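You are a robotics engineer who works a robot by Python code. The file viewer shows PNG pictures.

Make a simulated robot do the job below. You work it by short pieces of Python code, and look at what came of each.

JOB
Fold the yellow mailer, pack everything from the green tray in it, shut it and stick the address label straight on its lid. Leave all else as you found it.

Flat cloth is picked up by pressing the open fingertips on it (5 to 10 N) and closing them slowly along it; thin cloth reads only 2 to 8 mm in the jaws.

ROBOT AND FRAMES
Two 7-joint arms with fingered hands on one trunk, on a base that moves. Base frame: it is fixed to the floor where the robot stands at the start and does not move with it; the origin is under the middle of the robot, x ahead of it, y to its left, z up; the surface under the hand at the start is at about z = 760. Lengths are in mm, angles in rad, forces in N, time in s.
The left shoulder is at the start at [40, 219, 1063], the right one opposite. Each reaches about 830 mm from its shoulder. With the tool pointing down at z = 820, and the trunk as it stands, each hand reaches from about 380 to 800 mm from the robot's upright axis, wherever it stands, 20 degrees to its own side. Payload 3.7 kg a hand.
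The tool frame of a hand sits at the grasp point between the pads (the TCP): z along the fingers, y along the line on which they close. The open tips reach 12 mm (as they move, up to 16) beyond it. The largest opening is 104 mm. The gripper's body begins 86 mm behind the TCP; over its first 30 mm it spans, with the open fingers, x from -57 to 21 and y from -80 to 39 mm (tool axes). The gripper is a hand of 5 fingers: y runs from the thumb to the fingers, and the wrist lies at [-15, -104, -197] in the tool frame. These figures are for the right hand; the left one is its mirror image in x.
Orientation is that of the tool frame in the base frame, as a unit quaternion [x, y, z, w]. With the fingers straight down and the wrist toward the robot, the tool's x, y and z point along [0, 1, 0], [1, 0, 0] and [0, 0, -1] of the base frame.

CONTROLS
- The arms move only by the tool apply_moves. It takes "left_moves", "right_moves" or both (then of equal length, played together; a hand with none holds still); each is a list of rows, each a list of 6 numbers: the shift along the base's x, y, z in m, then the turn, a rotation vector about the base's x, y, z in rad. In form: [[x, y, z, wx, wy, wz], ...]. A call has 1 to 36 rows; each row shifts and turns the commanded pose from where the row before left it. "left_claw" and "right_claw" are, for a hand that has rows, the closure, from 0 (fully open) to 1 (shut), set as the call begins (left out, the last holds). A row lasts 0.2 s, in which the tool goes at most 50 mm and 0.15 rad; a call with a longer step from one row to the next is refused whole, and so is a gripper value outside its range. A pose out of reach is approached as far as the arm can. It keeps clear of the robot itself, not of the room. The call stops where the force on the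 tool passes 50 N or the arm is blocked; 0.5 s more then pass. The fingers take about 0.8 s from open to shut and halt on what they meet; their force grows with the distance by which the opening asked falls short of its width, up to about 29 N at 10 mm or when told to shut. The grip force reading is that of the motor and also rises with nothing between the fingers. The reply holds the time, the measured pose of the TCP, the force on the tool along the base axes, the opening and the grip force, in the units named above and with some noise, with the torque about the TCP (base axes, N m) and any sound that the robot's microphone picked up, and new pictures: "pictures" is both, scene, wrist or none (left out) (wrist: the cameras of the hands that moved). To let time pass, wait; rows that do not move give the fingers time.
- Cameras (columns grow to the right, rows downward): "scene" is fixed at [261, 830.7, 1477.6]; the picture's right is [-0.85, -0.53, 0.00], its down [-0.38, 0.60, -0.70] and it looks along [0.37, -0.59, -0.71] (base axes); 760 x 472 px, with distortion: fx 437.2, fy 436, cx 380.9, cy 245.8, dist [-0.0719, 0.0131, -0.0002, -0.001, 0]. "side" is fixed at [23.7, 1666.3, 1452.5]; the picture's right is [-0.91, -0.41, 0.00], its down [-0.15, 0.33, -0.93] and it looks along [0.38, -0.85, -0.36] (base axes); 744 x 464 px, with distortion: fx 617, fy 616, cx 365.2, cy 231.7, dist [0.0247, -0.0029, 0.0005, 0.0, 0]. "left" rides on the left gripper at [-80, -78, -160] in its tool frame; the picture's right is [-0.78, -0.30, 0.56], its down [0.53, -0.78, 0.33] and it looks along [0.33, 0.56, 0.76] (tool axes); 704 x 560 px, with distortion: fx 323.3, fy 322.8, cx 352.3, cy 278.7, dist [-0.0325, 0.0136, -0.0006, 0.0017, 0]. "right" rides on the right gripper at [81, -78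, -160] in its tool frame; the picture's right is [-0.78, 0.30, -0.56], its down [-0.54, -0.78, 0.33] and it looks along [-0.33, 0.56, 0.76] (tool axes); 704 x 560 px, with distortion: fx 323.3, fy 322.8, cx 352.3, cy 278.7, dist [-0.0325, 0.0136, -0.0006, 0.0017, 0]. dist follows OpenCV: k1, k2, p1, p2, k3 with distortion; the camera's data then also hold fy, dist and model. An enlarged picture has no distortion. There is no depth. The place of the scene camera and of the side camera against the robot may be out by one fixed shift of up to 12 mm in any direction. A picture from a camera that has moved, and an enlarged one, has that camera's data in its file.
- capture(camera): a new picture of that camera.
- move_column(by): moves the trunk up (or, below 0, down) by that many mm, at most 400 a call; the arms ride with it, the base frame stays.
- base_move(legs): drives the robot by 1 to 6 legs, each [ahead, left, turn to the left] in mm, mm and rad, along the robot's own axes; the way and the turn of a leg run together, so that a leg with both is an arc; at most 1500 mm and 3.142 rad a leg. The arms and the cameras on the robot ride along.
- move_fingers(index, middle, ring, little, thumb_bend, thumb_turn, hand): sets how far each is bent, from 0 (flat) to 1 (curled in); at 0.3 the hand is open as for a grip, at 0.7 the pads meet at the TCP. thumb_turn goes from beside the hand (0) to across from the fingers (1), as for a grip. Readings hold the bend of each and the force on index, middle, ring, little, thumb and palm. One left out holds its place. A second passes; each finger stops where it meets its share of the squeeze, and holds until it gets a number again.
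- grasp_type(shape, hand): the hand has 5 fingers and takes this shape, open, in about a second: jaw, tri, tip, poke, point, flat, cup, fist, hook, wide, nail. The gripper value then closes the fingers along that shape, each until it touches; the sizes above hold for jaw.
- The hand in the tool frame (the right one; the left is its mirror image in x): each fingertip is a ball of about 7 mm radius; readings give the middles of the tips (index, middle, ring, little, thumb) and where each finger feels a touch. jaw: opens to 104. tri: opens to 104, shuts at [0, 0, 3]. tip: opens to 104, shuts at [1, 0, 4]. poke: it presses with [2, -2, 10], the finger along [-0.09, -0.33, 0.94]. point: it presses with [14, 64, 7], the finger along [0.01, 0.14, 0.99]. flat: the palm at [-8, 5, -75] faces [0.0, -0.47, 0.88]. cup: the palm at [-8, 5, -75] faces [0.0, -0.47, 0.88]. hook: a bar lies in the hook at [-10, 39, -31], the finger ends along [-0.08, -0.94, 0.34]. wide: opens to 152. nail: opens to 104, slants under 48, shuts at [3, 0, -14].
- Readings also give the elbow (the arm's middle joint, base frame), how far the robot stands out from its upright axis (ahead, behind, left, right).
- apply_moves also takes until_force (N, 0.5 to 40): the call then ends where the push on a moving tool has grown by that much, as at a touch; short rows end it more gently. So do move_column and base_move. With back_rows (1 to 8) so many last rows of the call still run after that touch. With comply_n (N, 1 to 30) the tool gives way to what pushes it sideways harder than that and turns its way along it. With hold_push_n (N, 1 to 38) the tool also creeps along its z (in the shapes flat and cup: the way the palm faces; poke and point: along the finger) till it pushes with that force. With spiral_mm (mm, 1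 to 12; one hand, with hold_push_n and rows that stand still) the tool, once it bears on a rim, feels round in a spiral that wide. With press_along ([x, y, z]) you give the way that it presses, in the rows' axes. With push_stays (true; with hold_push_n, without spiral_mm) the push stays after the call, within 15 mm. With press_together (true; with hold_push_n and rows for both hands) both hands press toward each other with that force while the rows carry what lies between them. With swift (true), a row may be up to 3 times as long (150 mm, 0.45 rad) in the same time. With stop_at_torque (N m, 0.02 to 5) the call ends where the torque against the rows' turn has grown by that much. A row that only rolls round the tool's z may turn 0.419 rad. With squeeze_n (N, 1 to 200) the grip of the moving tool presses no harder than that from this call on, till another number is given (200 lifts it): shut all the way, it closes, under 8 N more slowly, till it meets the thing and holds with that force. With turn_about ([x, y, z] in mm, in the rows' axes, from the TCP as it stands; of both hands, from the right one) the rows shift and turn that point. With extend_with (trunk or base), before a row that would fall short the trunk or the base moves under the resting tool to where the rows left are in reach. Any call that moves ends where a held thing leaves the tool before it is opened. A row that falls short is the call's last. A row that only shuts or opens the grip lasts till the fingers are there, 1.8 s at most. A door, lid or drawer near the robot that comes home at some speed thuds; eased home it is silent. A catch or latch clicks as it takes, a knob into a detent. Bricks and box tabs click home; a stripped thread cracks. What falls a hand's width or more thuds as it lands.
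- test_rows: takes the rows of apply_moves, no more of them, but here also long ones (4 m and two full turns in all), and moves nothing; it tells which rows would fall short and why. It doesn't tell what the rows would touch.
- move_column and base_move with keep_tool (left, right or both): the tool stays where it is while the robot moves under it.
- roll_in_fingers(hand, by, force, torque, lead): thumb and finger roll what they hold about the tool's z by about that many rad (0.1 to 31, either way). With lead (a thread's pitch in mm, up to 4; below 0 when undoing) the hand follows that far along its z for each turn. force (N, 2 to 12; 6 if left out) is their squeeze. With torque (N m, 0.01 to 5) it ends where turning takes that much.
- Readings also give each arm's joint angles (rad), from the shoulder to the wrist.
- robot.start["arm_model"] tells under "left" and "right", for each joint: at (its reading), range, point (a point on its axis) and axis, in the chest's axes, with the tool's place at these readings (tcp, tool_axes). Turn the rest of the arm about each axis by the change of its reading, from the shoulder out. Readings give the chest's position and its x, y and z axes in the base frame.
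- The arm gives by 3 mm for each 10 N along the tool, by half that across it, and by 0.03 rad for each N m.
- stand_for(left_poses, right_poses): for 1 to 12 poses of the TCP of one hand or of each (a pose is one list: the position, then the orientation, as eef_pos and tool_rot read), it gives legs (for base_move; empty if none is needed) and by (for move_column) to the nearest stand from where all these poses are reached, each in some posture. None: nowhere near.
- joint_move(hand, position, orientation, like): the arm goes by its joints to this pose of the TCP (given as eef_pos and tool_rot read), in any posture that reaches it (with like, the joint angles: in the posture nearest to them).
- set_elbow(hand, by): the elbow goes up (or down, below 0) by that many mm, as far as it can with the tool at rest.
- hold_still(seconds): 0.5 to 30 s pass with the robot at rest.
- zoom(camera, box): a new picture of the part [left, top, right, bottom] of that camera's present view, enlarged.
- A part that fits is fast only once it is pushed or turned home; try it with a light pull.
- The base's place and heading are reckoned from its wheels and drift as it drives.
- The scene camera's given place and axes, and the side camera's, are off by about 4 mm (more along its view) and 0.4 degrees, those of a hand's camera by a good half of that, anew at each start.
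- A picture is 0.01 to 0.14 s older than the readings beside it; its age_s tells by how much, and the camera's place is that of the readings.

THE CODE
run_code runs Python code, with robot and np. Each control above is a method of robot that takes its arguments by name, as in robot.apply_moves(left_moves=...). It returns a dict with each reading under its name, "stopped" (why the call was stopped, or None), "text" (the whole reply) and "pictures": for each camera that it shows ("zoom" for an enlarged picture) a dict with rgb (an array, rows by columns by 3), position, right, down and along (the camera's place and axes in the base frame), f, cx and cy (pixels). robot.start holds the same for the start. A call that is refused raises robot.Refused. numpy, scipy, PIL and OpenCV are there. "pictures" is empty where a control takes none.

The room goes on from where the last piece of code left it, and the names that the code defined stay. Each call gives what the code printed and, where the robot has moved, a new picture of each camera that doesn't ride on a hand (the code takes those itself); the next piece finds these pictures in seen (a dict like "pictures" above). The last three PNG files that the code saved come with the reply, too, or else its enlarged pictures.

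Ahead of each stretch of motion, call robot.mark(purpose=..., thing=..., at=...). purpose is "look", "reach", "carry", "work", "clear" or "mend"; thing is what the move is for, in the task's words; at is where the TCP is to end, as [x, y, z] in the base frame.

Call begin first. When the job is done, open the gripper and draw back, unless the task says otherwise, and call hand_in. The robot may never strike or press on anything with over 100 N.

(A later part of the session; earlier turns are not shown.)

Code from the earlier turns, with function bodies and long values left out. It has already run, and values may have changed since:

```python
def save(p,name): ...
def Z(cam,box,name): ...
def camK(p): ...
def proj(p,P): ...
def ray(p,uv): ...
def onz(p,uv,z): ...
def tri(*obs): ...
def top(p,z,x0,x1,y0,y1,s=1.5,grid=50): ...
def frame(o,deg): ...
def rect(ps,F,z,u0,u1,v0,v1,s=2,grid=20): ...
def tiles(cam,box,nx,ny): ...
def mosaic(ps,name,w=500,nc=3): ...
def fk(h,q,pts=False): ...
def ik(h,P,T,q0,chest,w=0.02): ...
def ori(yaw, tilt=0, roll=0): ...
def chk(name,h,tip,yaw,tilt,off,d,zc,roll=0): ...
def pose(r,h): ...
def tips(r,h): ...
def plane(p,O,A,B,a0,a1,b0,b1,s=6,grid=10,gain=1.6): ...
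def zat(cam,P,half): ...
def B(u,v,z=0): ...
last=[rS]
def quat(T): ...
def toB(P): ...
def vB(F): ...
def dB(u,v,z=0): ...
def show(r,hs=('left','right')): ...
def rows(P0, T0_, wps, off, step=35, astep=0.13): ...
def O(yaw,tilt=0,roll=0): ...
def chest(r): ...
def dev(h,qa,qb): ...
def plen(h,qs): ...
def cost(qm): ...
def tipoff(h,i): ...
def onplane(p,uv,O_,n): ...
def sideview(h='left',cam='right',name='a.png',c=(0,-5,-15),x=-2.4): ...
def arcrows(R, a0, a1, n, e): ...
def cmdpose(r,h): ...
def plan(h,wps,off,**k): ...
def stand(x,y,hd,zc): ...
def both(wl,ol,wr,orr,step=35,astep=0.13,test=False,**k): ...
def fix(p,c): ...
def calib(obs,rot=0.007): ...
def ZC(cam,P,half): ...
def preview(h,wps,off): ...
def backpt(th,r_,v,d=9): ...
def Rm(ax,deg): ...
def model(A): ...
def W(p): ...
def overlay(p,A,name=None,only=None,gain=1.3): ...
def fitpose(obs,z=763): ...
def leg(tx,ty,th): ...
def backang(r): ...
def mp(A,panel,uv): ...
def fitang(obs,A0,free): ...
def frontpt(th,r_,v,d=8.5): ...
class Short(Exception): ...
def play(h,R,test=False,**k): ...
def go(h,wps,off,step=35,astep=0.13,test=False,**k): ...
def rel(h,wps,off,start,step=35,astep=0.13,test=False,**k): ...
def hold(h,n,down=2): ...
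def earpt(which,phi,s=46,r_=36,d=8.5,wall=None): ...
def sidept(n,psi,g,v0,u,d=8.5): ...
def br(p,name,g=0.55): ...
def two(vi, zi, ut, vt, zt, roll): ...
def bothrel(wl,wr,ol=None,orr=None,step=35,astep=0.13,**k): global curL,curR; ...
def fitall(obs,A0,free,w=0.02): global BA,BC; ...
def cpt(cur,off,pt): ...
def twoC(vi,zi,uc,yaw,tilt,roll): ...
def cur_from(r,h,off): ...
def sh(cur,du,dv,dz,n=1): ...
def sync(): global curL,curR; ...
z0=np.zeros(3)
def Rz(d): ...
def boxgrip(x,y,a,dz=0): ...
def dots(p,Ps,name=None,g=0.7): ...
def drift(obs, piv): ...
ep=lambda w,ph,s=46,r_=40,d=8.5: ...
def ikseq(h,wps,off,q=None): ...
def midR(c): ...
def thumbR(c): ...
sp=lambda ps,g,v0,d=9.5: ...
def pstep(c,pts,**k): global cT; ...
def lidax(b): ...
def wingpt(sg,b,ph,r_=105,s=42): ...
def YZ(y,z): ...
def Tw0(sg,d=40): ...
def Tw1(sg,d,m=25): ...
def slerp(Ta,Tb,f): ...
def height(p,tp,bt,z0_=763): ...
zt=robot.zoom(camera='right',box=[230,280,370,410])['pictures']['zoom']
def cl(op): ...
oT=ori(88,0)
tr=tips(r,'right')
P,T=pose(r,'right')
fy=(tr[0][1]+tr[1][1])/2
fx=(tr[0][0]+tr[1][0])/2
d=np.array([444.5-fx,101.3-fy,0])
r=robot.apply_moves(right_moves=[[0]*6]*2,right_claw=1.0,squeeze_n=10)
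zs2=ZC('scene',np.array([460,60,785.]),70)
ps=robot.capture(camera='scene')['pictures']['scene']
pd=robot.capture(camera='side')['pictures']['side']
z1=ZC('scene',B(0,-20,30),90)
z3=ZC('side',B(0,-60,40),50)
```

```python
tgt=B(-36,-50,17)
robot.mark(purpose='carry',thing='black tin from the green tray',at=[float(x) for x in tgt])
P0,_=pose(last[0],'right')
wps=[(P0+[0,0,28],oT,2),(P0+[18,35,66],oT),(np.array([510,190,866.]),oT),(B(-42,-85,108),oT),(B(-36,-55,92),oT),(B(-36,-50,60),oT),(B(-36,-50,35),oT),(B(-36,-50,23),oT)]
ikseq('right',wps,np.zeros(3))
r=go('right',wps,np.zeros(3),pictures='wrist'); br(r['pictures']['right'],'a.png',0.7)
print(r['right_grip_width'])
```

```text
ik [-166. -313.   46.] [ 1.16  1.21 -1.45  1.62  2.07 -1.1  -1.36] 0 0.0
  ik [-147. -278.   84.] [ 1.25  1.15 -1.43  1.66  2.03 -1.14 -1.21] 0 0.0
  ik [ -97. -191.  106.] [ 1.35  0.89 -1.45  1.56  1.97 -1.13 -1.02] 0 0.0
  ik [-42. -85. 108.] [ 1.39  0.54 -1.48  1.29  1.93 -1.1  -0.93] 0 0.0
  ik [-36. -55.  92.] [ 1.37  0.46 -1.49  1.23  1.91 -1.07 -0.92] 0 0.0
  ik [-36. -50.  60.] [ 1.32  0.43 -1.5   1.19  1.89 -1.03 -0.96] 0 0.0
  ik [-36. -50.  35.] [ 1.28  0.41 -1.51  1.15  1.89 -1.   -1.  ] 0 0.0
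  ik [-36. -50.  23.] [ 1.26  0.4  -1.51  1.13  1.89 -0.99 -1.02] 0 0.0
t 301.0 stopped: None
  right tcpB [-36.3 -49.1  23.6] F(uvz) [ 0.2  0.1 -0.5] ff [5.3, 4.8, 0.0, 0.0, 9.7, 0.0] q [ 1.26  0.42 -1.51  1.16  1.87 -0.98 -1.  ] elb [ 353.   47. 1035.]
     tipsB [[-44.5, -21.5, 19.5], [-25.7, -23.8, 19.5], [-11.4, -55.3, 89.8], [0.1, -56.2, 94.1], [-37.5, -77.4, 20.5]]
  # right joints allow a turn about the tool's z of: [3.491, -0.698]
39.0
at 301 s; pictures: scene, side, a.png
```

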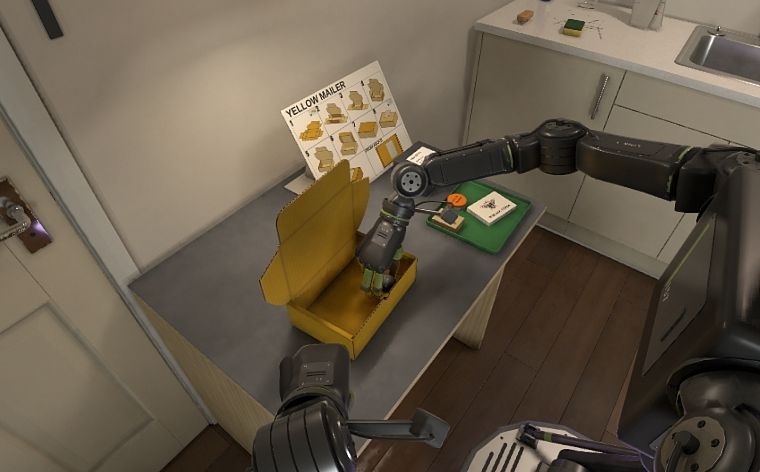

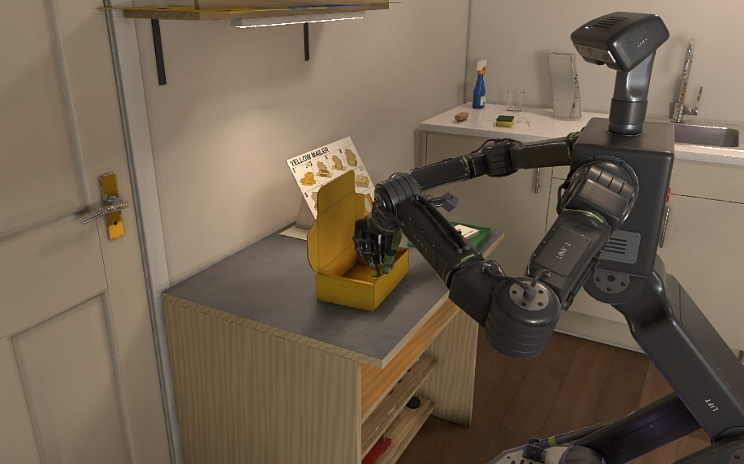

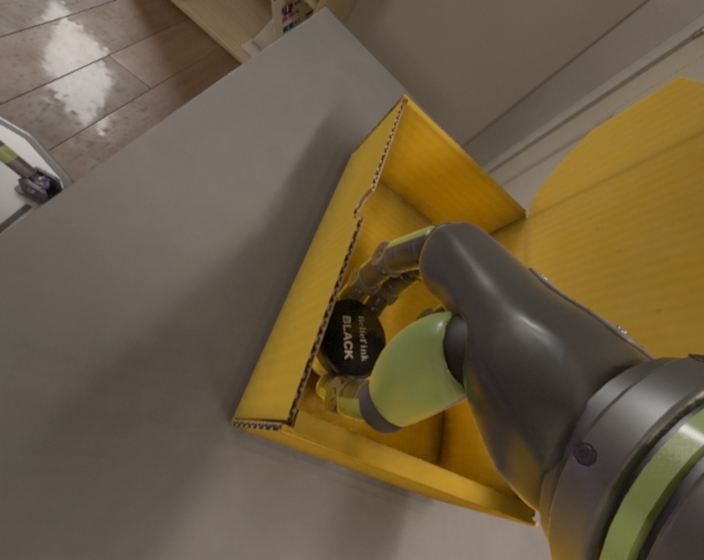

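```python
r=robot.apply_moves(right_moves=[[0,0,-0.003,0,0,0]]*3,until_force=2.5); show(r,('right',))
robot.mark(purpose='clear',thing='black tin in the box',at=[float(x) for x in B(-36,-55,100)])
r=robot.apply_moves(right_moves=[[0,0,0,0,0,0]],right_claw=0.47); show(r,('right',)); print(r['right_grip_width'])
oO=ori(88,0,-10); OT=np.array([561.7,-1.3,778.5])
robot.mark(purpose='reach',thing='orange tin in the green tray',at=[float(x) for x in OT])
wps=[(B(-36,-50,45),oT),(B(-36,-52,80),oT),(B(-40,-80,105),oT),(np.array([550,170,868.]),slerp(oT,oO,0.5)),(np.array([550,40,852.]),oO),(OT+[-6,3,48],oO),(OT+[-4,0,32],oO)]
ikseq('right',wps,np.zeros(3))
r=go('right',wps,np.zeros(3),pictures='wrist'); pw=r['pictures']['right']
ring=[OT+[24.5*np.cos(a),24.5*np.sin(a),2] for a in np.linspace(0,2*np.pi,12,endpoint=False)]
dots(pw,ring,'a.png')
```

```text
t 302.4 stopped: stopped in row 3 (right hand): the force on the tool changed by as much as was asked; the commanded pose now lies on the row's line, as far along as the tool got
  right tcpB [-36.9 -49.8  16. ] F(uvz) [ 0.5 -0.   0.4] ff [5.2, 5.2, 0.0, 0.0, 9.9, 0.1] q [ 1.25  0.41 -1.51  1.14  1.87 -0.98 -1.01] elb [ 355.   51. 1033.]
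     tipsB [[-45.1, -22.2, 12.0], [-26.3, -24.5, 11.9], [-11.8, -55.1, 81.7], [-0.5, -57.0, 86.4], [-36.8, -78.6, 12.6]]
  # right joints allow a turn about the tool's z of: [3.491, -0.698]
  # stopped in row 3 (right hand): the force on the tool changed by as much as was asked; the commanded pose now lies on the row's line, as far along as the tool got
t 303.6 stopped: None
  right tcpB [-36.8 -49.6  15.7] F(uvz) [-0.2  0.  -0.2] ff [0.0, 0.0, 0.0, 0.0, 0.0, 0.1] q [ 1.25  0.41 -1.51  1.14  1.87 -0.98 -1.01] elb [ 355.   51. 1033.]
     tipsB [[-44.1, -14.2, 11.9], [-26.1, -15.8, 11.9], [-11.7, -56.3, 73.9], [-1.2, -60.4, 79.7], [-38.8, -85.3, 12.6]]
  # right joints allow a turn about the tool's z of: [3.491, -0.698]
55.0
  ik [-36. -50.  45.] [ 1.29  0.43 -1.5   1.18  1.88 -1.01 -0.98] 0 0.0
  ik [-36. -52.  80.] [ 1.35  0.45 -1.49  1.22  1.89 -1.06 -0.93] 0 0.0
  ik [-40. -80. 105.] [ 1.39  0.53 -1.47  1.29  1.92 -1.1  -0.93] 0 0.0
  ik [ -57. -212.  108.] [ 1.35  0.86 -1.42  1.43  1.97 -1.14 -1.15] 0 0.0
  ik [ -58. -342.   92.] [ 1.27  1.04 -1.36  1.27  2.07 -1.21 -1.53] 0 0.0
  ik [ -53. -380.   66.] [ 1.23  1.01 -1.35  1.1   2.11 -1.26 -1.69] 0 0.0
  ik [ -51. -383.   50.] [ 1.2   0.99 -1.35  1.05  2.11 -1.25 -1.73] 0 0.0
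t 307.9 stopped: None
  right tcpB [ -50.7 -383.2   50. ] F(uvz) [ 0.1 -0.   0.9] ff [0.0, 0.0, 0.1, 0.1, 0.0, 0.0] q [ 1.18  0.99 -1.32  1.05  2.1  -1.26 -1.72] elb [ 246.  -96. 1061.]
     tipsB [[-57.5, -347.8, 44.9], [-39.8, -349.4, 48.0], [-35.6, -390.8, 109.7], [-26.5, -393.4, 116.5], [-52.0, -418.9, 46.7]]
  # right joints allow a turn about the tool's z of: [0.873, -1.571]
at 308 s; pictures: scene, side, a.png
```

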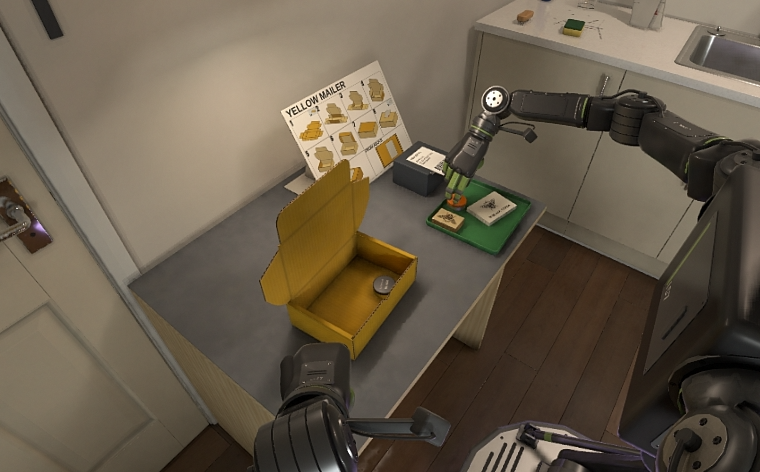

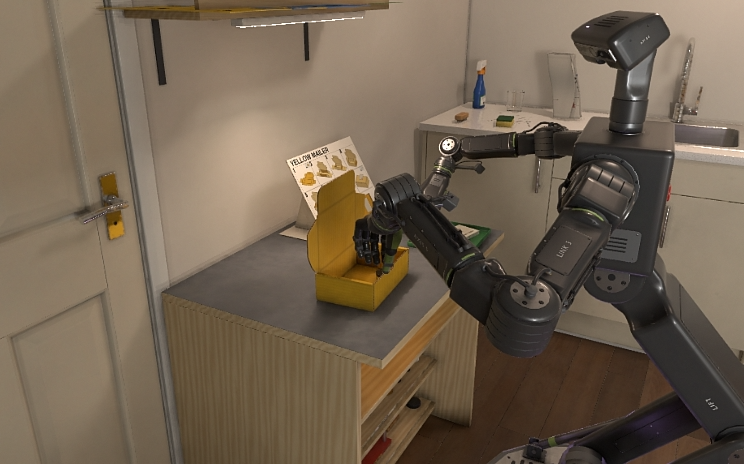

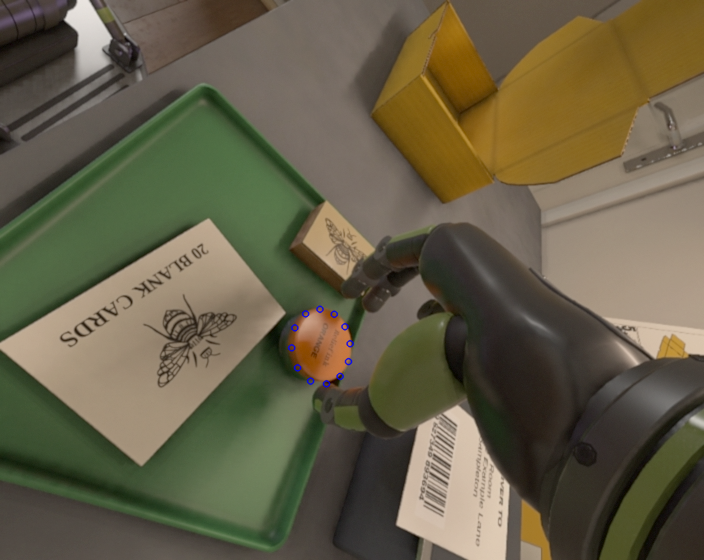

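```python
OT=np.array([562.3,-1.6,778.5])
r=go('right',[(OT+[-2.5,0,20],oO,2),(OT+[-1,0,8],oO,1),(OT,oO,2)],np.zeros(3),right_claw=0.39)
r=robot.apply_moves(right_moves=[[0]*6],right_claw=1.0,pictures='wrist'); show(r,('right',)); print(r['right_grip_width'],r.get('right_touch')); br(r['pictures']['right'],'a.png',0.7)
```

```text
t 309.4 stopped: None
  right tcpB [ -45.3 -384.6   19.9] F(uvz) [ 0.1 -0.1 -0.8] ff [0.1, 0.5, 0.1, 0.1, 0.1, 0.0] q [ 1.13  0.94 -1.3   0.98  2.1  -1.23 -1.79] elb [ 250.  -88. 1048.]
     tipsB [[-52.7, -346.4, 14.9], [-34.7, -346.7, 16.9], [-30.9, -391.8, 79.8], [-21.9, -394.4, 86.7], [-46.7, -423.2, 17.0]]
  # right joints allow a turn about the tool's z of: [0.873, -1.396]
t 310.7 stopped: None
  right tcpB [ -45.3 -384.7   19.9] F(uvz) [0.7 0.5 0.4] ff [3.5, 2.0, 0.0, 0.1, 5.6, 0.0] q [ 1.13  0.95 -1.3   0.98  2.09 -1.23 -1.79] elb [ 250.  -88. 1048.]
     tipsB [[-52.6, -356.7, 14.1], [-34.4, -359.2, 17.1], [-30.8, -391.7, 80.4], [-21.3, -393.8, 89.0], [-46.3, -415.0, 17.1]]
  # right joints allow a turn about the tool's z of: [0.873, -1.396]
41.2 [[8.5, 22.9, 2.6], [-5.8, 20.7, 3.9], None, None, [1.1, -23.9, 3.1]]
at 311 s; pictures: scene, side, a.png
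```

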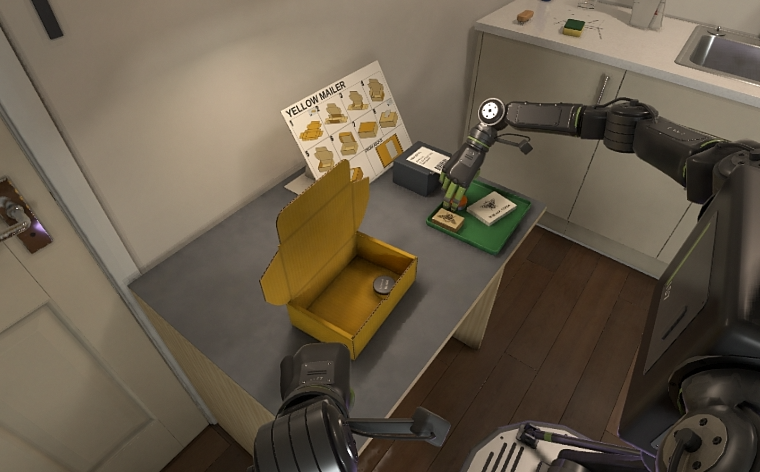

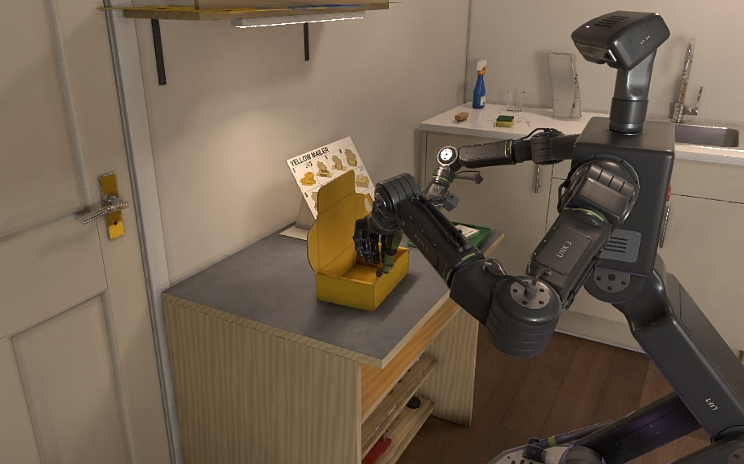

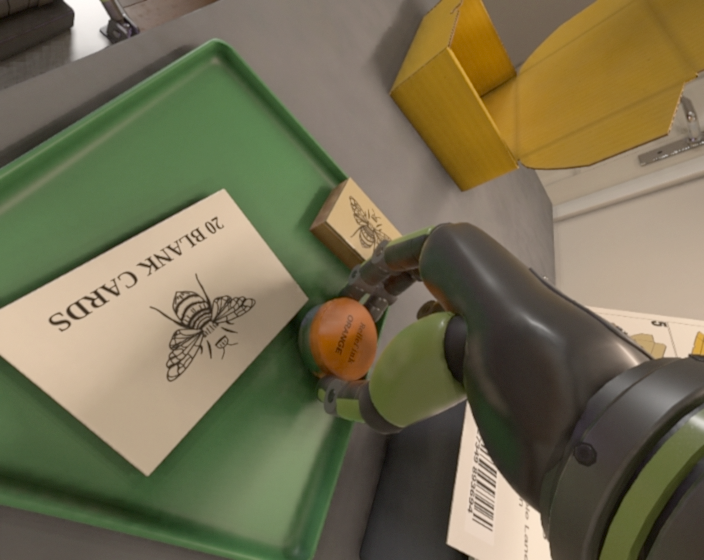

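```python
tgt=B(18,-50,18)
robot.mark(purpose='carry',thing='orange tin from the green tray',at=[float(x) for x in tgt])
P0,_=pose(last[0],'right')
wps=[(P0+[-3,0,14],oO,2),(P0+[-8,2,36],oO),(P0+[-10,40,66],oO),(np.array([570,190,866.]),oO),(B(-5,-85,108),oO),(B(6,-55,92),oO),(B(14,-50,60),oO),(B(18,-50,36),oO),(B(18,-50,24),oO)]
ikseq('right',wps,np.zeros(3))
r=go('right',wps,np.zeros(3),pictures='wrist'); br(r['pictures']['right'],'a.png',0.7)
print(r['right_grip_width'])
if r['right_grip_width']>35:
    r=robot.apply_moves(right_moves=[[0,0,-0.0025,0,0,0]]*3,until_force=2.0); show(r,('right',))
```

```text
ik [ -48. -385.   34.] [ 1.15  0.96 -1.3   1.    2.09 -1.24 -1.76] 0 0.0
  ik [ -53. -383.   56.] [ 1.18  1.   -1.3   1.08  2.08 -1.25 -1.7 ] 0 0.0
  ik [ -55. -345.   86.] [ 1.23  1.02 -1.31  1.25  2.04 -1.22 -1.54] 0 0.0
  ik [ -37. -192.  106.] [ 1.31  0.81 -1.37  1.43  1.87 -1.07 -1.13] 0 0.0
  ik [ -5. -85. 108.] [ 1.36  0.53 -1.42  1.28  1.79 -1.02 -0.98] 0 0.0
  ik [  6. -55.  92.] [ 1.34  0.43 -1.43  1.18  1.77 -0.99 -0.99] 0 0.0
  ik [ 14. -50.  60.] [ 1.29  0.38 -1.43  1.09  1.78 -0.96 -1.06] 0 0.0
  ik [ 18. -50.  36.] [ 1.25  0.35 -1.43  1.02  1.78 -0.94 -1.12] 0 0.0
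  ik [ 18. -50.  24.] [ 1.23  0.34 -1.43  1.    1.78 -0.93 -1.14] 0 0.0
t 314.9 stopped: None
  right tcpB [ 18.8 -48.4  23.5] F(uvz) [-0.4  0.5 -0.8] ff [5.6, 3.9, 0.0, 0.0, 9.3, 0.1] q [ 1.25  0.35 -1.45  1.01  1.8  -0.92 -1.14] elb [ 358.   68. 1031.]
     tipsB [[11.5, -20.4, 17.9], [29.7, -22.9, 20.8], [32.5, -53.8, 91.9], [43.4, -55.5, 99.5], [16.9, -77.2, 20.5]]
  # right joints allow a turn about the tool's z of: [0.349, -0.524]
39.2
t 316.1 stopped: stopped in row 3 (right hand): the force on the tool changed by as much as was asked; the commanded pose now lies on the row's line, as far along as the tool got
  right tcpB [ 17.9 -48.3  19.9] F(uvz) [-0.2  0.5 -1. ] ff [5.7, 4.1, 0.0, 0.1, 9.3, 0.0] q [ 1.24  0.34 -1.44  1.    1.8  -0.92 -1.15] elb [ 359.   67. 1025.]
     tipsB [[10.6, -20.3, 14.3], [28.8, -22.8, 17.2], [31.6, -53.7, 88.3], [42.5, -55.4, 95.9], [16.0, -77.0, 16.9]]
  # right joints allow a turn about the tool's z of: [0.524, -0.524]
  # stopped in row 3 (right hand): the force on the tool changed by as much as was asked; the commanded pose now lies on the row's line, as far along as the tool got
at 316 s; pictures: scene, side, a.png
```

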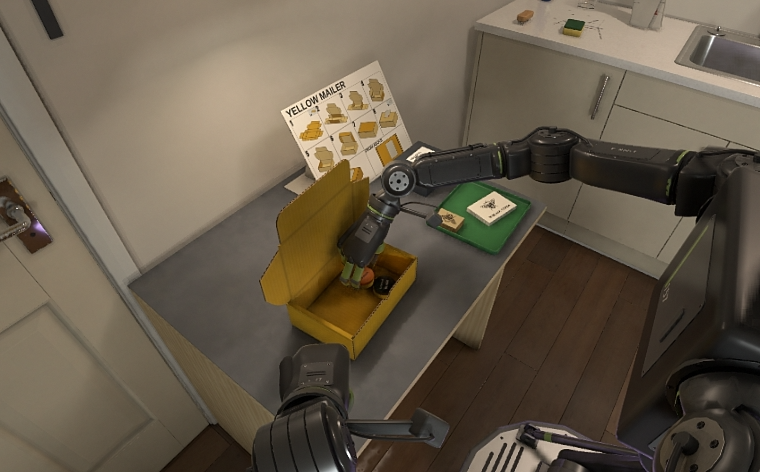

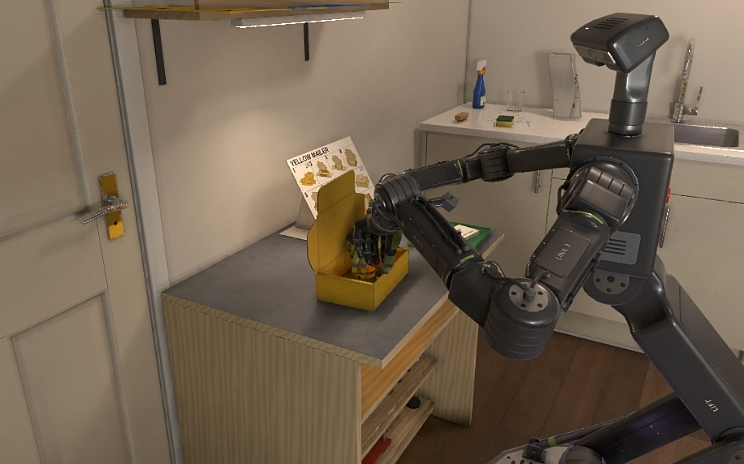

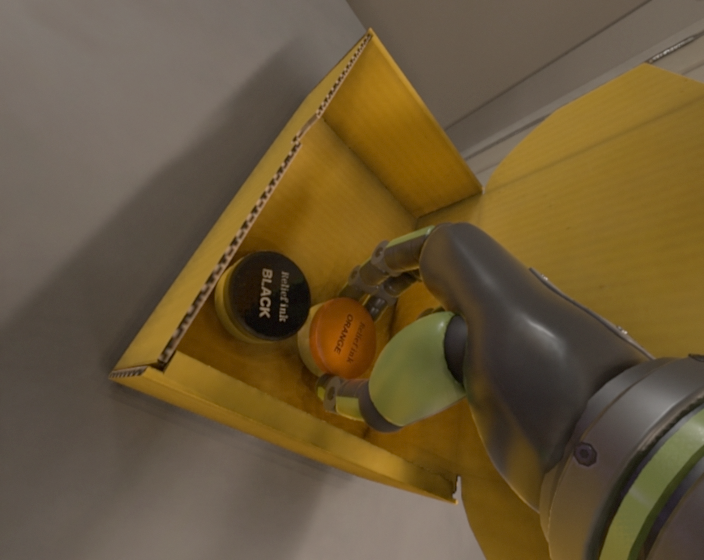

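```python
r=robot.capture(camera='right'); print(r['text'][:200])
oC=ori(-18.4,0); CC=np.array([478.6,-30.4,777.0])
wps=[(B(15,-49,45),oO),(B(6,-50,78),oO),(B(-10,-72,104),slerp(oO,oC,0.06)),(np.array([545,190,872.]),slerp(oO,oC,0.36)),(np.array([495,40,858.]),slerp(oO,oC,0.8)),(CC+[2,14,56],slerp(oO,oC,0.95)),(CC+[0,0,30],oC)]
ikseq('right',wps,np.zeros(3))
go('right',wps,np.zeros(3),test=True,astep=0.145)
print(ikseq('right',[(B(0,44,100),O(0)),(B(0,44,17),O(0))],np.zeros(3)))
```

```text
taken
  ik [ 15. -49.  45.] [ 1.28  0.37 -1.45  1.07  1.79 -0.94 -1.09] 0 0.0
  ik [  6. -50.  78.] [ 1.34  0.42 -1.45  1.17  1.78 -0.97 -1.  ] 0 0.0
  ik [-10. -72. 104.] [ 1.38  0.54 -1.47  1.36  1.72 -0.93 -0.78] 0 0.0
  ik [ -62. -192.  112.] [ 1.31  0.98 -1.43  1.83  1.32 -0.85 -0.04] 0 0.0
  ik [-113. -341.   98.] [ 1.2   1.35 -1.4   2.05  0.9  -0.95  0.84] 0 0.0
  ik [-128. -397.   73.] [ 1.13  1.42 -1.42  2.02  0.8  -0.96  1.08] 0 0.0
  ik [-130. -411.   47.] [ 1.09  1.41 -1.45  1.97  0.73 -0.94  1.2 ] 0 0.0
17 every row is in reach
right fingertips at the last pose, as now bent (base frame): [[508.0, -31.0, 802.0], [501.0, -48.0, 802.0], [467.0, -53.0, 871.0], [461.0, -64.0, 876.0], [452.0, -20.0, 803.0]]
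  ik [ -0.  44. 100.] [ 1.21  0.08 -1.28  1.35  0.57 -1.46  1.14] 0 0.0
  ik [-0. 44. 17.] [ 1.09  0.07 -1.35  1.24  0.47 -1.3   1.18] 0 0.0
[ 1.09397389  0.0666292  -1.35223753  1.23960826  0.47232471 -1.29810644
  1.18264217]
at 316 s; pictures: scene, side
```

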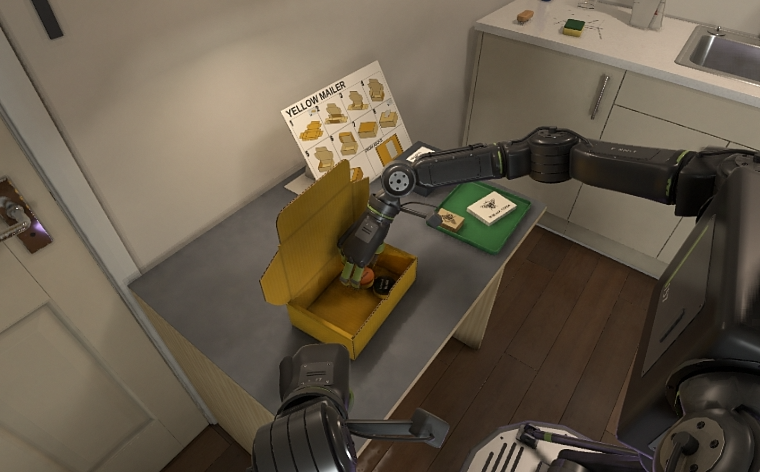

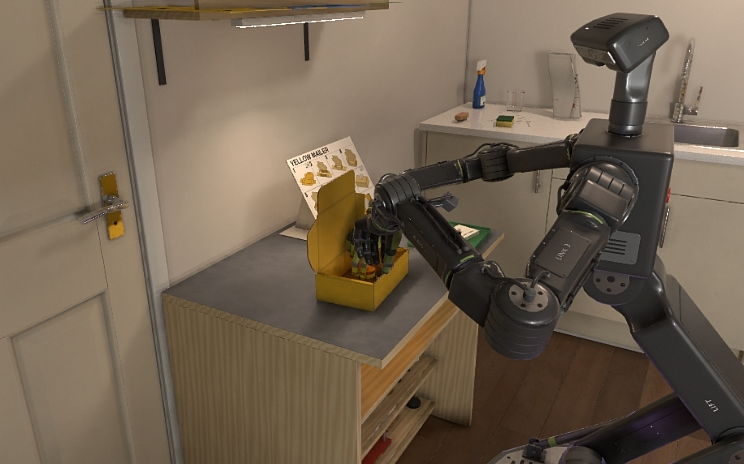

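```python
robot.mark(purpose='clear',thing='orange tin in the box',at=[float(x) for x in B(-10,-72,104)])
r=robot.apply_moves(right_moves=[[0,0,-0.001,0,0,0]],right_claw=0.47); show(r,('right',)); print(r['right_grip_width'])
robot.mark(purpose='reach',thing='cards in the green tray',at=[float(x) for x in CC])
wps=[(B(15,-49,45),oO),(B(6,-50,78),oO),(B(-10,-72,104),slerp(oO,oC,0.06)),(np.array([545,190,872.]),slerp(oO,oC,0.36)),(np.array([495,40,858.]),slerp(oO,oC,0.8)),(CC+[2,14,62],slerp(oO,oC,0.95)),(CC+[0,0,42],oC)]
r=go('right',wps,np.zeros(3),astep=0.145,pictures='wrist'); pw=r['pictures']['right']
a=np.radians(-18.4); e1=np.array([np.cos(a),np.sin(a),0]); e2=np.array([-np.sin(a),np.cos(a),0])
dots(pw,[np.array([478.6,-30.4,775.5])+s*36.3*e1+t*52*e2 for s in(-1,1) for t in(-1,1)],'a.png')
```

```text
t 316.8 stopped: None
  right tcpB [ 18.6 -48.9  17.8] F(uvz) [-0.1  0.2  0.1] ff [0.0, 0.1, 0.0, 0.1, 0.0, 0.0] q [ 1.24  0.34 -1.45  1.    1.8  -0.92 -1.15] elb [ 356.   69. 1027.]
     tipsB [[12.1, -18.0, 12.6], [29.3, -21.1, 15.2], [32.3, -54.3, 86.2], [43.2, -56.0, 93.8], [16.3, -80.7, 14.3]]
  # right joints allow a turn about the tool's z of: [0.524, -0.524]
44.1
t 321.0 stopped: None
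  right tcpB [-130.6 -412.5   59.7] F(uvz) [0.2 0.2 0. ] ff [0.0, 0.0, 0.1, 0.0, 0.0, 0.0] q [ 1.15  1.42 -1.48  1.99  0.76 -0.96  1.18] elb [ 130. -150. 1101.]
     tipsB [[-94.1, -414.9, 55.9], [-100.7, -433.1, 55.7], [-145.5, -434.0, 115.6], [-151.0, -444.1, 120.4], [-164.0, -400.8, 56.5]]
  # right joints allow a turn about the tool's z of: [2.269, -3.491]
at 321 s; pictures: scene, side, a.png
```

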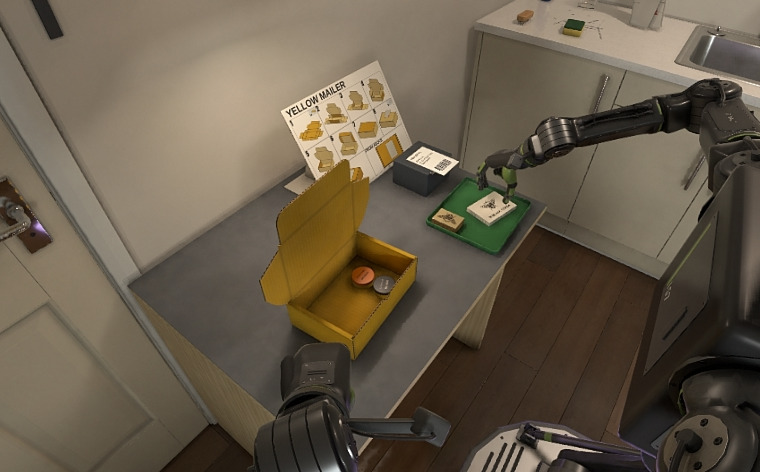

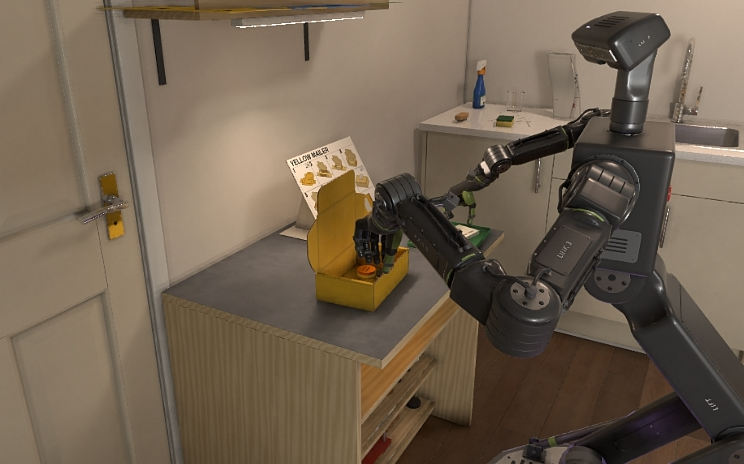

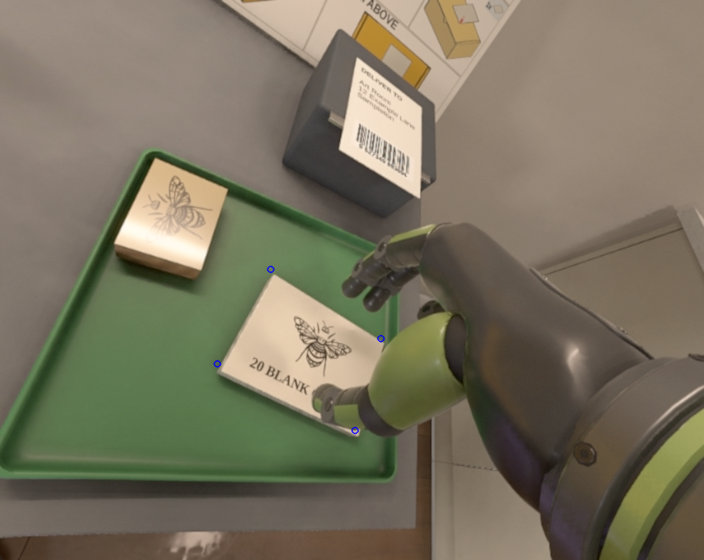

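```python
pwC=pw
zl=Z('right',[300,30,470,210],'a.png'); zlab1=zl
zs=Z('right',[95,135,255,295],'b.png'); zst1=zs
zc=ZC('scene',np.array([500,10,775.]),55); save(zc,'c.png'); ztr1=zc
for px in [(274,274),(220,371),(358,436)]: print([onz(pw,px,z).round(1).tolist() for z in (775.5,772)])
print(zl['rgb'].shape,zs['rgb'].shape,zc['rgb'].shape)
```

```text
[[526.4, 4.2, 775.5], [528.1, 3.1, 772.0]]
[[456.5, 27.8, 775.5], [457.0, 27.1, 772.0]]
[[424.0, -71.2, 775.5], [423.9, -73.7, 772.0]]
(563, 704, 3) (563, 704, 3) (473, 760, 3)
at 321 s; pictures: a.png, b.png, c.png
```

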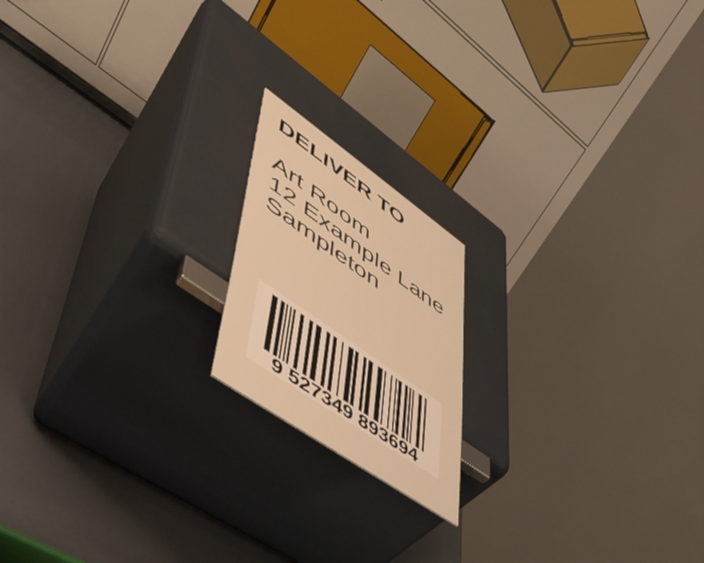

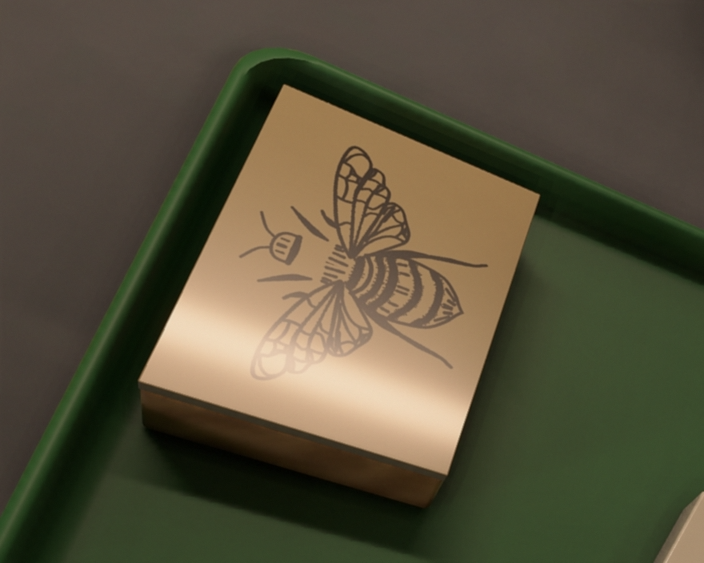

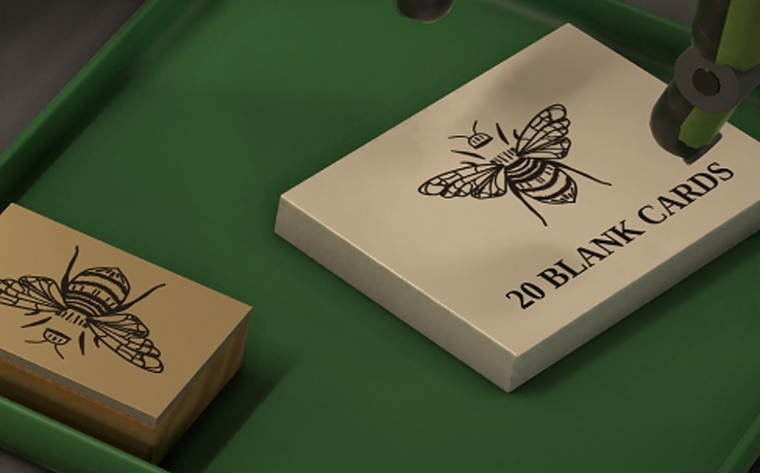

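```python
print([onz(ztr1,px,775.5).round(1).tolist() for px in [(281,194),(568,23),(515,357)]])
print('stamp',[onz(zst1,px,783).round(1).tolist() for px in [(285,85),(540,197),(447,475),(139,379)]], tri((zst1,(447,475)),(ztr1,(252,307))), tri((zst1,(139,379)),(ztr1,(157,419))))
CC=np.array([476.3,-32.5,777.0])
r=go('right',[(CC+[0,0,22],oC,3),(CC+[0,0,10],oC,1),(CC+[0,0,3],oC,1)],np.zeros(3),right_claw=0.135)
print(r['right_grip_width'])
r=robot.apply_moves(right_moves=[[0,0,-0.002,0,0,0]]*2,until_force=3); show(r,('right',))
r=robot.apply_moves(right_moves=[[0]*6],right_claw=1.0,pictures='wrist'); show(r,('right',)); print(r['right_grip_width'],r.get('right_touch')); br(r['pictures']['right'],'a.png',0.7)
```

```text
[[529.8, 5.5, 775.5], [497.0, -92.4, 775.5], [460.6, 29.5, 775.5]]
stamp [[577.6, 93.3, 783.0], [574.9, 48.0, 783.0], [512.2, 51.7, 783.0], [515.0, 97.0, 783.0]] (array([515.50246033,  51.24560392, 779.48623439]), [1.7, 1.7]) (array([517.82245511,  97.37352525, 779.88742115]), [1.4, 1.4])
t 322.3 stopped: None
  right tcpB [-132.  -411.9   19.2] F(uvz) [-0.5 -0.2  0.2] ff [0.0, 0.1, 0.0, 0.0, 0.0, 0.1] q [ 1.07  1.38 -1.52  1.94  0.65 -0.88  1.27] elb [ 137. -148. 1090.]
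     tipsB [[-80.2, -421.3, 15.6], [-86.4, -437.9, 15.0], [-146.8, -433.5, 75.1], [-152.3, -443.6, 80.0], [-181.9, -394.3, 16.8]]
  # right joints allow a turn about the tool's z of: [2.269, -0.524]
91.6
t 323.1 stopped: None
  right tcpB [-132.  -412.1   15.8] F(uvz) [-0.7 -0.2 -0.4] ff [0.0, 0.5, 0.1, 0.0, 0.0, 0.0] q [ 1.06  1.38 -1.52  1.93  0.64 -0.88  1.28] elb [ 141. -149. 1088.]
     tipsB [[-80.2, -421.4, 12.3], [-86.3, -438.0, 11.6], [-146.8, -433.8, 71.6], [-152.3, -443.9, 76.5], [-182.0, -394.6, 13.3]]
  # right joints allow a turn about the tool's z of: [2.269, -0.524]
t 324.8 stopped: None
  right tcpB [-132.2 -412.1   15.8] F(uvz) [0.4 0.4 0.4] ff [4.7, 4.8, 0.1, 0.1, 9.5, 0.0] q [ 1.06  1.38 -1.52  1.93  0.64 -0.88  1.28] elb [ 141. -149. 1088.]
     tipsB [[-90.0, -417.2, 11.7], [-95.5, -434.6, 11.6], [-146.8, -432.5, 76.7], [-149.9, -443.7, 82.8], [-171.7, -398.7, 12.9]]
  # right joints allow a turn about the tool's z of: [2.269, -0.524]
69.7 [[9.4, 37.4, 4.7], [-9.5, 36.3, 3.7], None, None, [-0.2, -37.6, 2.7]]
at 325 s; pictures: scene, side, a.png
```

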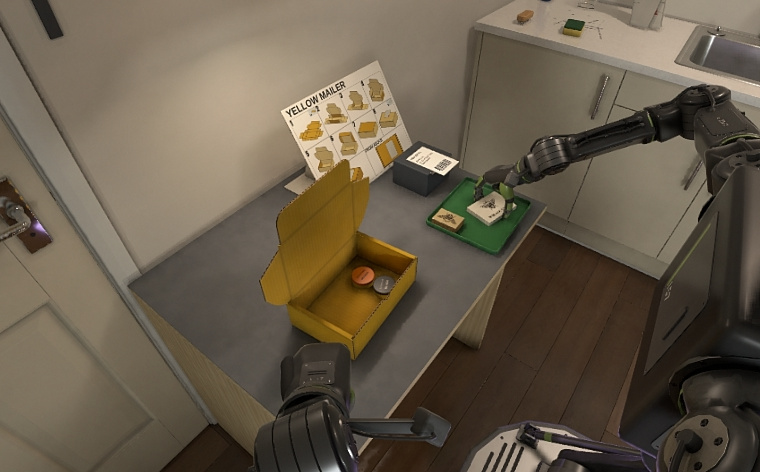

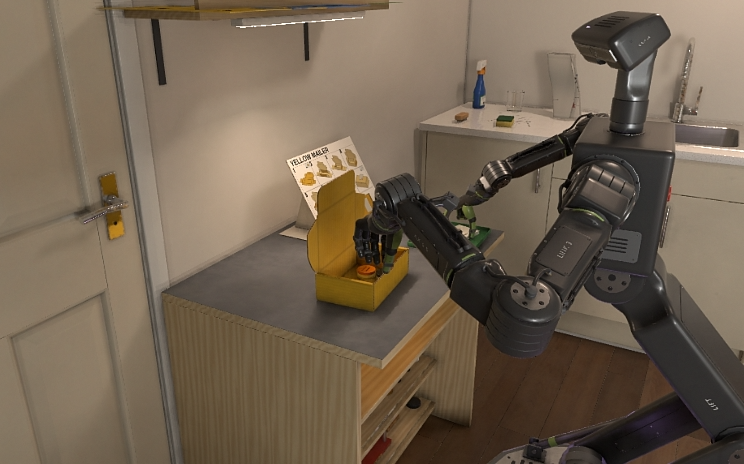

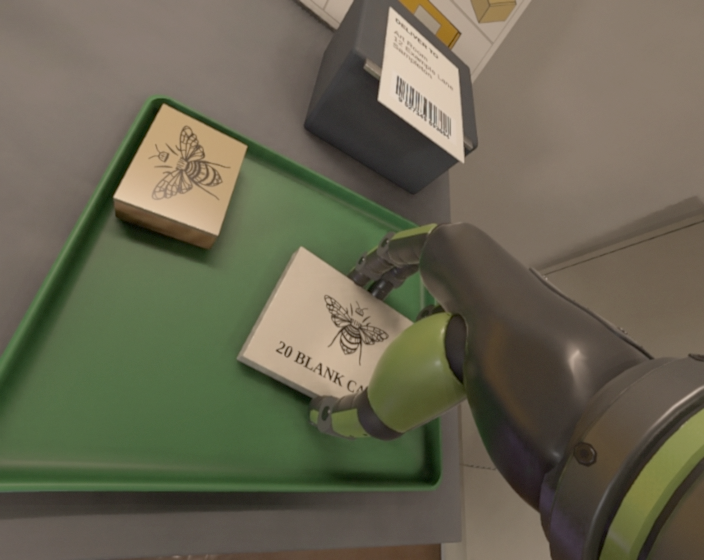

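```python
pw=r['pictures']['right']; zlab2=Z('right',[340,0,500,170],'b.png'); zst2=Z('right',[100,95,260,255],'c.png')
P0,T_=pose(last[0],'right')
for px in [(301,247),(238,357)]: print(((onz(pw,px,774.5)-P0)@T_).round(1))
oB=O(0); tgt=B(-1,37,15)
robot.mark(purpose='carry',thing='cards from the green tray',at=[float(x) for x in tgt])
wps=[(P0+[0,0,12],oC,2),(P0+[4,6,40],oC),(P0+[22,70,78],slerp(oC,oB,0.2)),(np.array([545,190,872.]),slerp(oC,oB,0.7)),(B(-22,-70,112),oB),(B(-8,10,104),oB),(B(-3,35,84),oB),(B(-1,37,50),oB),(B(-1,37,32),oB),(B(-1,37,22),oB)]
ikseq('right',wps,np.zeros(3))
r=go('right',wps,np.zeros(3),pictures='wrist'); br(r['pictures']['right'],'a.png',0.7)
print(r['right_grip_width'])
```

```text
[49.5 36.5  1.3]
[ 51.5 -37.7   1.4]
  ik [-132. -412.   28.] [ 1.08  1.39 -1.51  1.95  0.67 -0.9   1.25] 0 0.0
  ik [-128. -406.   56.] [ 1.13  1.4  -1.48  1.99  0.74 -0.97  1.2 ] 0 0.0
  ik [-110. -342.   94.] [ 1.22  1.27 -1.43  2.06  0.79 -1.15  1.2 ] 0 0.0
  ik [ -62. -192.  112.] [ 1.32  0.84 -1.45  1.95  0.78 -1.34  1.25] 0 0.0
  ik [-22. -70. 112.] [ 1.35  0.47 -1.47  1.69  0.77 -1.36  1.24] 0 0.0
  ik [ -8.  10. 104.] [ 1.35  0.22 -1.49  1.47  0.74 -1.37  1.28] 0 0.0
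  ik [-3. 35. 84.] [ 1.33  0.13 -1.51  1.36  0.71 -1.34  1.29] 0 0.0
  ik [-1. 37. 50.] [ 1.27  0.11 -1.54  1.31  0.67 -1.28  1.3 ] 0 0.0
  ik [-1. 37. 32.] [ 1.25  0.11 -1.55  1.28  0.64 -1.24  1.31] 0 0.0
  ik [-1. 37. 22.] [ 1.23  0.1  -1.56  1.26  0.63 -1.23  1.31] 0 0.0
t 326.6 stopped: stopped in row 7 (right hand): the held thing left the tool; the commanded pose is now the measured one
  right tcpB [-116.2 -365.8   81.4] F(uvz) [-0.4 -0.2 -0.5] ff [0.1, 0.0, 0.1, 0.0, 0.1, 0.1] q [ 1.26  1.32 -1.51  2.03  0.79 -1.08  1.19] elb [ 157. -144. 1099.]
     tipsB [[-90.1, -364.1, 77.0], [-93.4, -381.7, 77.1], [-128.7, -387.9, 136.9], [-134.4, -398.3, 143.6], [-138.0, -360.1, 78.5]]
  # right joints allow a turn about the tool's z of: [2.094, -3.665]
  # stopped in row 7 (right hand): the held thing left the tool; the commanded pose is now the measured one
Traceback (most recent call last):
  File "code150", line 8, in <module>
    r=go('right',wps,np.zeros(3),pictures='wrist'); br(r['pictures']['right'],'a.png',0.7)
  File "code61", line 12, in go
    def go(h,wps,off,step=35,astep=0.13,test=False,**k): return play(h,plan(h,wps,off,step=step,astep=astep),test,**k)
                                                                ~~~~^^^^^^^^^^^^^^^^^^^^^^^^^^^^^^^^^^^^^^^^^^^^^^^^^^
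  File "code61", line 10, in play
    if 'out of reach' in r['text'] or (r['stopped'] and 'until_force' not in k): raise Short('ended early')
                                                                                 ^^^^^^^^^^^^^^^^^^^^^^^^^^
Short: ended early
at 327 s; pictures: scene, side, b.png, c.png
```

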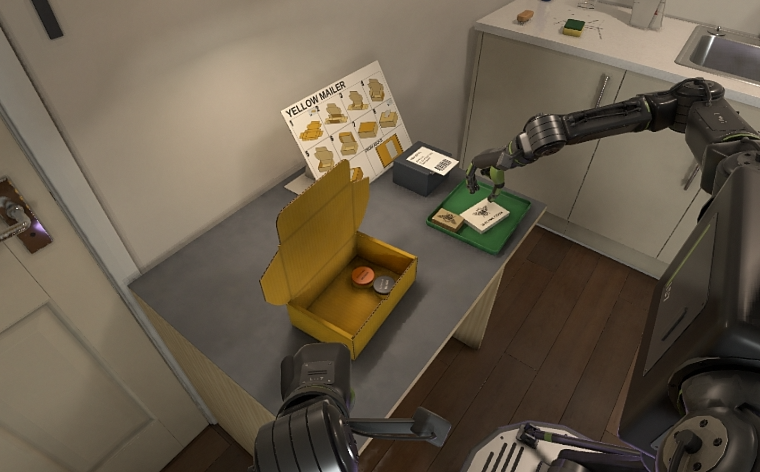

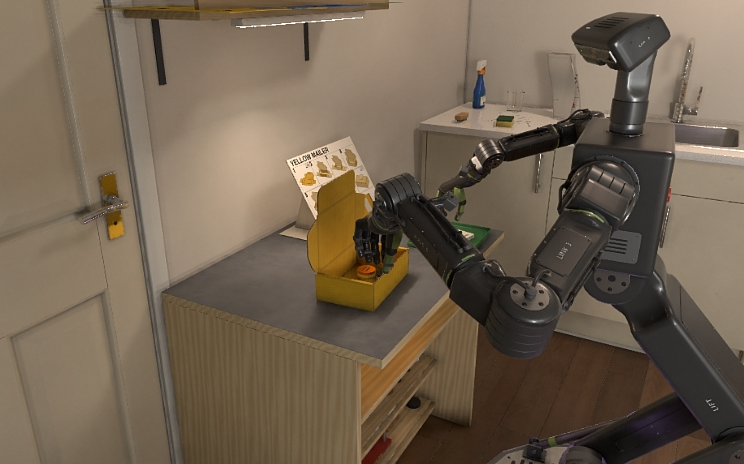

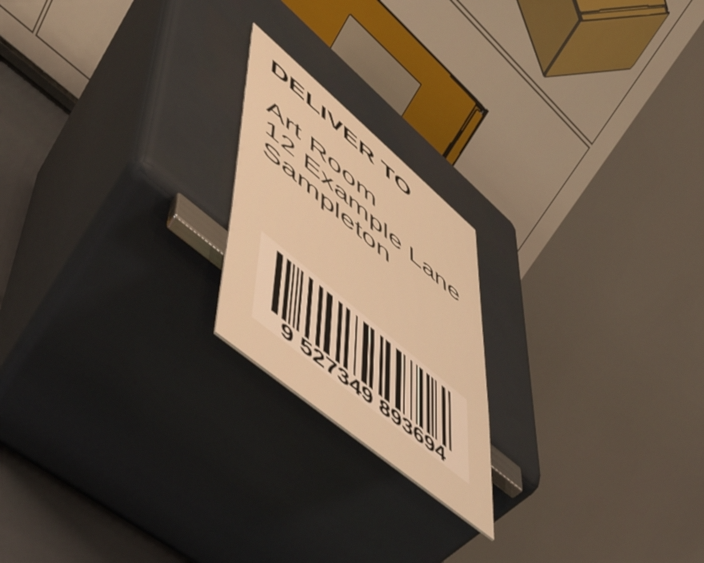

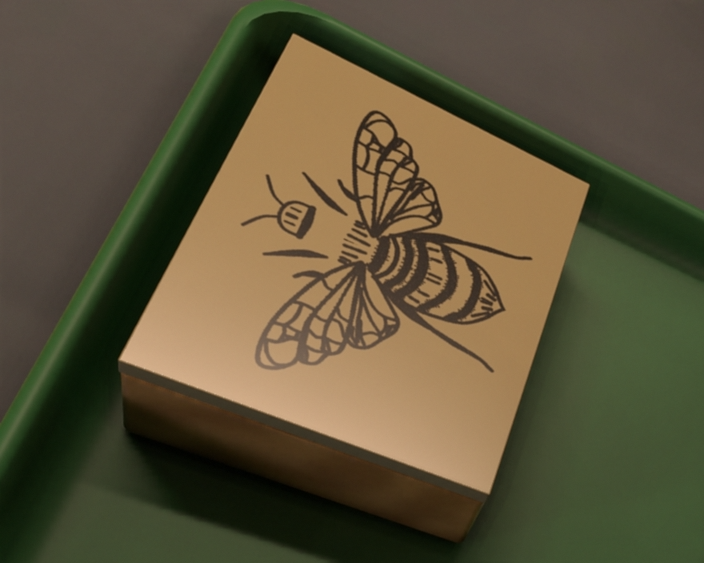

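```python
print(last[0]['text'][-900:])
pw=robot.capture(camera='right')['pictures']['right']; br(pw,'a.png',0.8)
zc=ZC('scene',np.array([500,10,775.]),70); save(zc,'b.png'); ztr2=zc
zd=ZC('side',np.array([490,0,775.]),50); br(zd,'c.png',0.7)
```

```text
-0.003, -0.001]
right_ft_force: [-0.4, -0.2, -0.5]
right_torque: [-0.02, -0.01, 0.02]
right_grip_width: 35.8
right_gripper_force: 0.0
right_shape: tri
right_bend: [0.56, 0.55, 0.95, 0.96, 0.58, 1.0]
right_finger forces: [0.1, 0.0, 0.1, 0.0, 0.1, 0.1]
right_fingertips: [[8.8, 24.6, 4.2], [-9.0, 26.3, 4.2], [-24.9, -6.2, -55.4], [-36.5, -8.9, -62.0], [-0.5, -22.5, 3.0]]
right_joint angles: [1.257, 1.325, -1.51, 2.033, 0.792, -1.082, 1.187]
right_elbow: [156.9, -144.0, 1098.6]
right joints allow a turn about the tool's z of: [2.094, -3.665]
trunk travel left (down, up): [-362.0, 109.0]
robot x, y, heading: [30.5, 378.1, -0.012]
stands out: [525.0, 367.0, 595.0, 589.0]
chest position: [32.0, 377.8, 1124.6]
chest axes: [[1.0, -0.0095, -0.0005], [0.0095, 1.0, 0.0005], [0.0005, -0.0005, 1.0]]
stopped in row 7 (right hand): the held thing left the tool; the commanded pose is now the measured one
at 328 s; pictures: a.png, b.png, c.png
```

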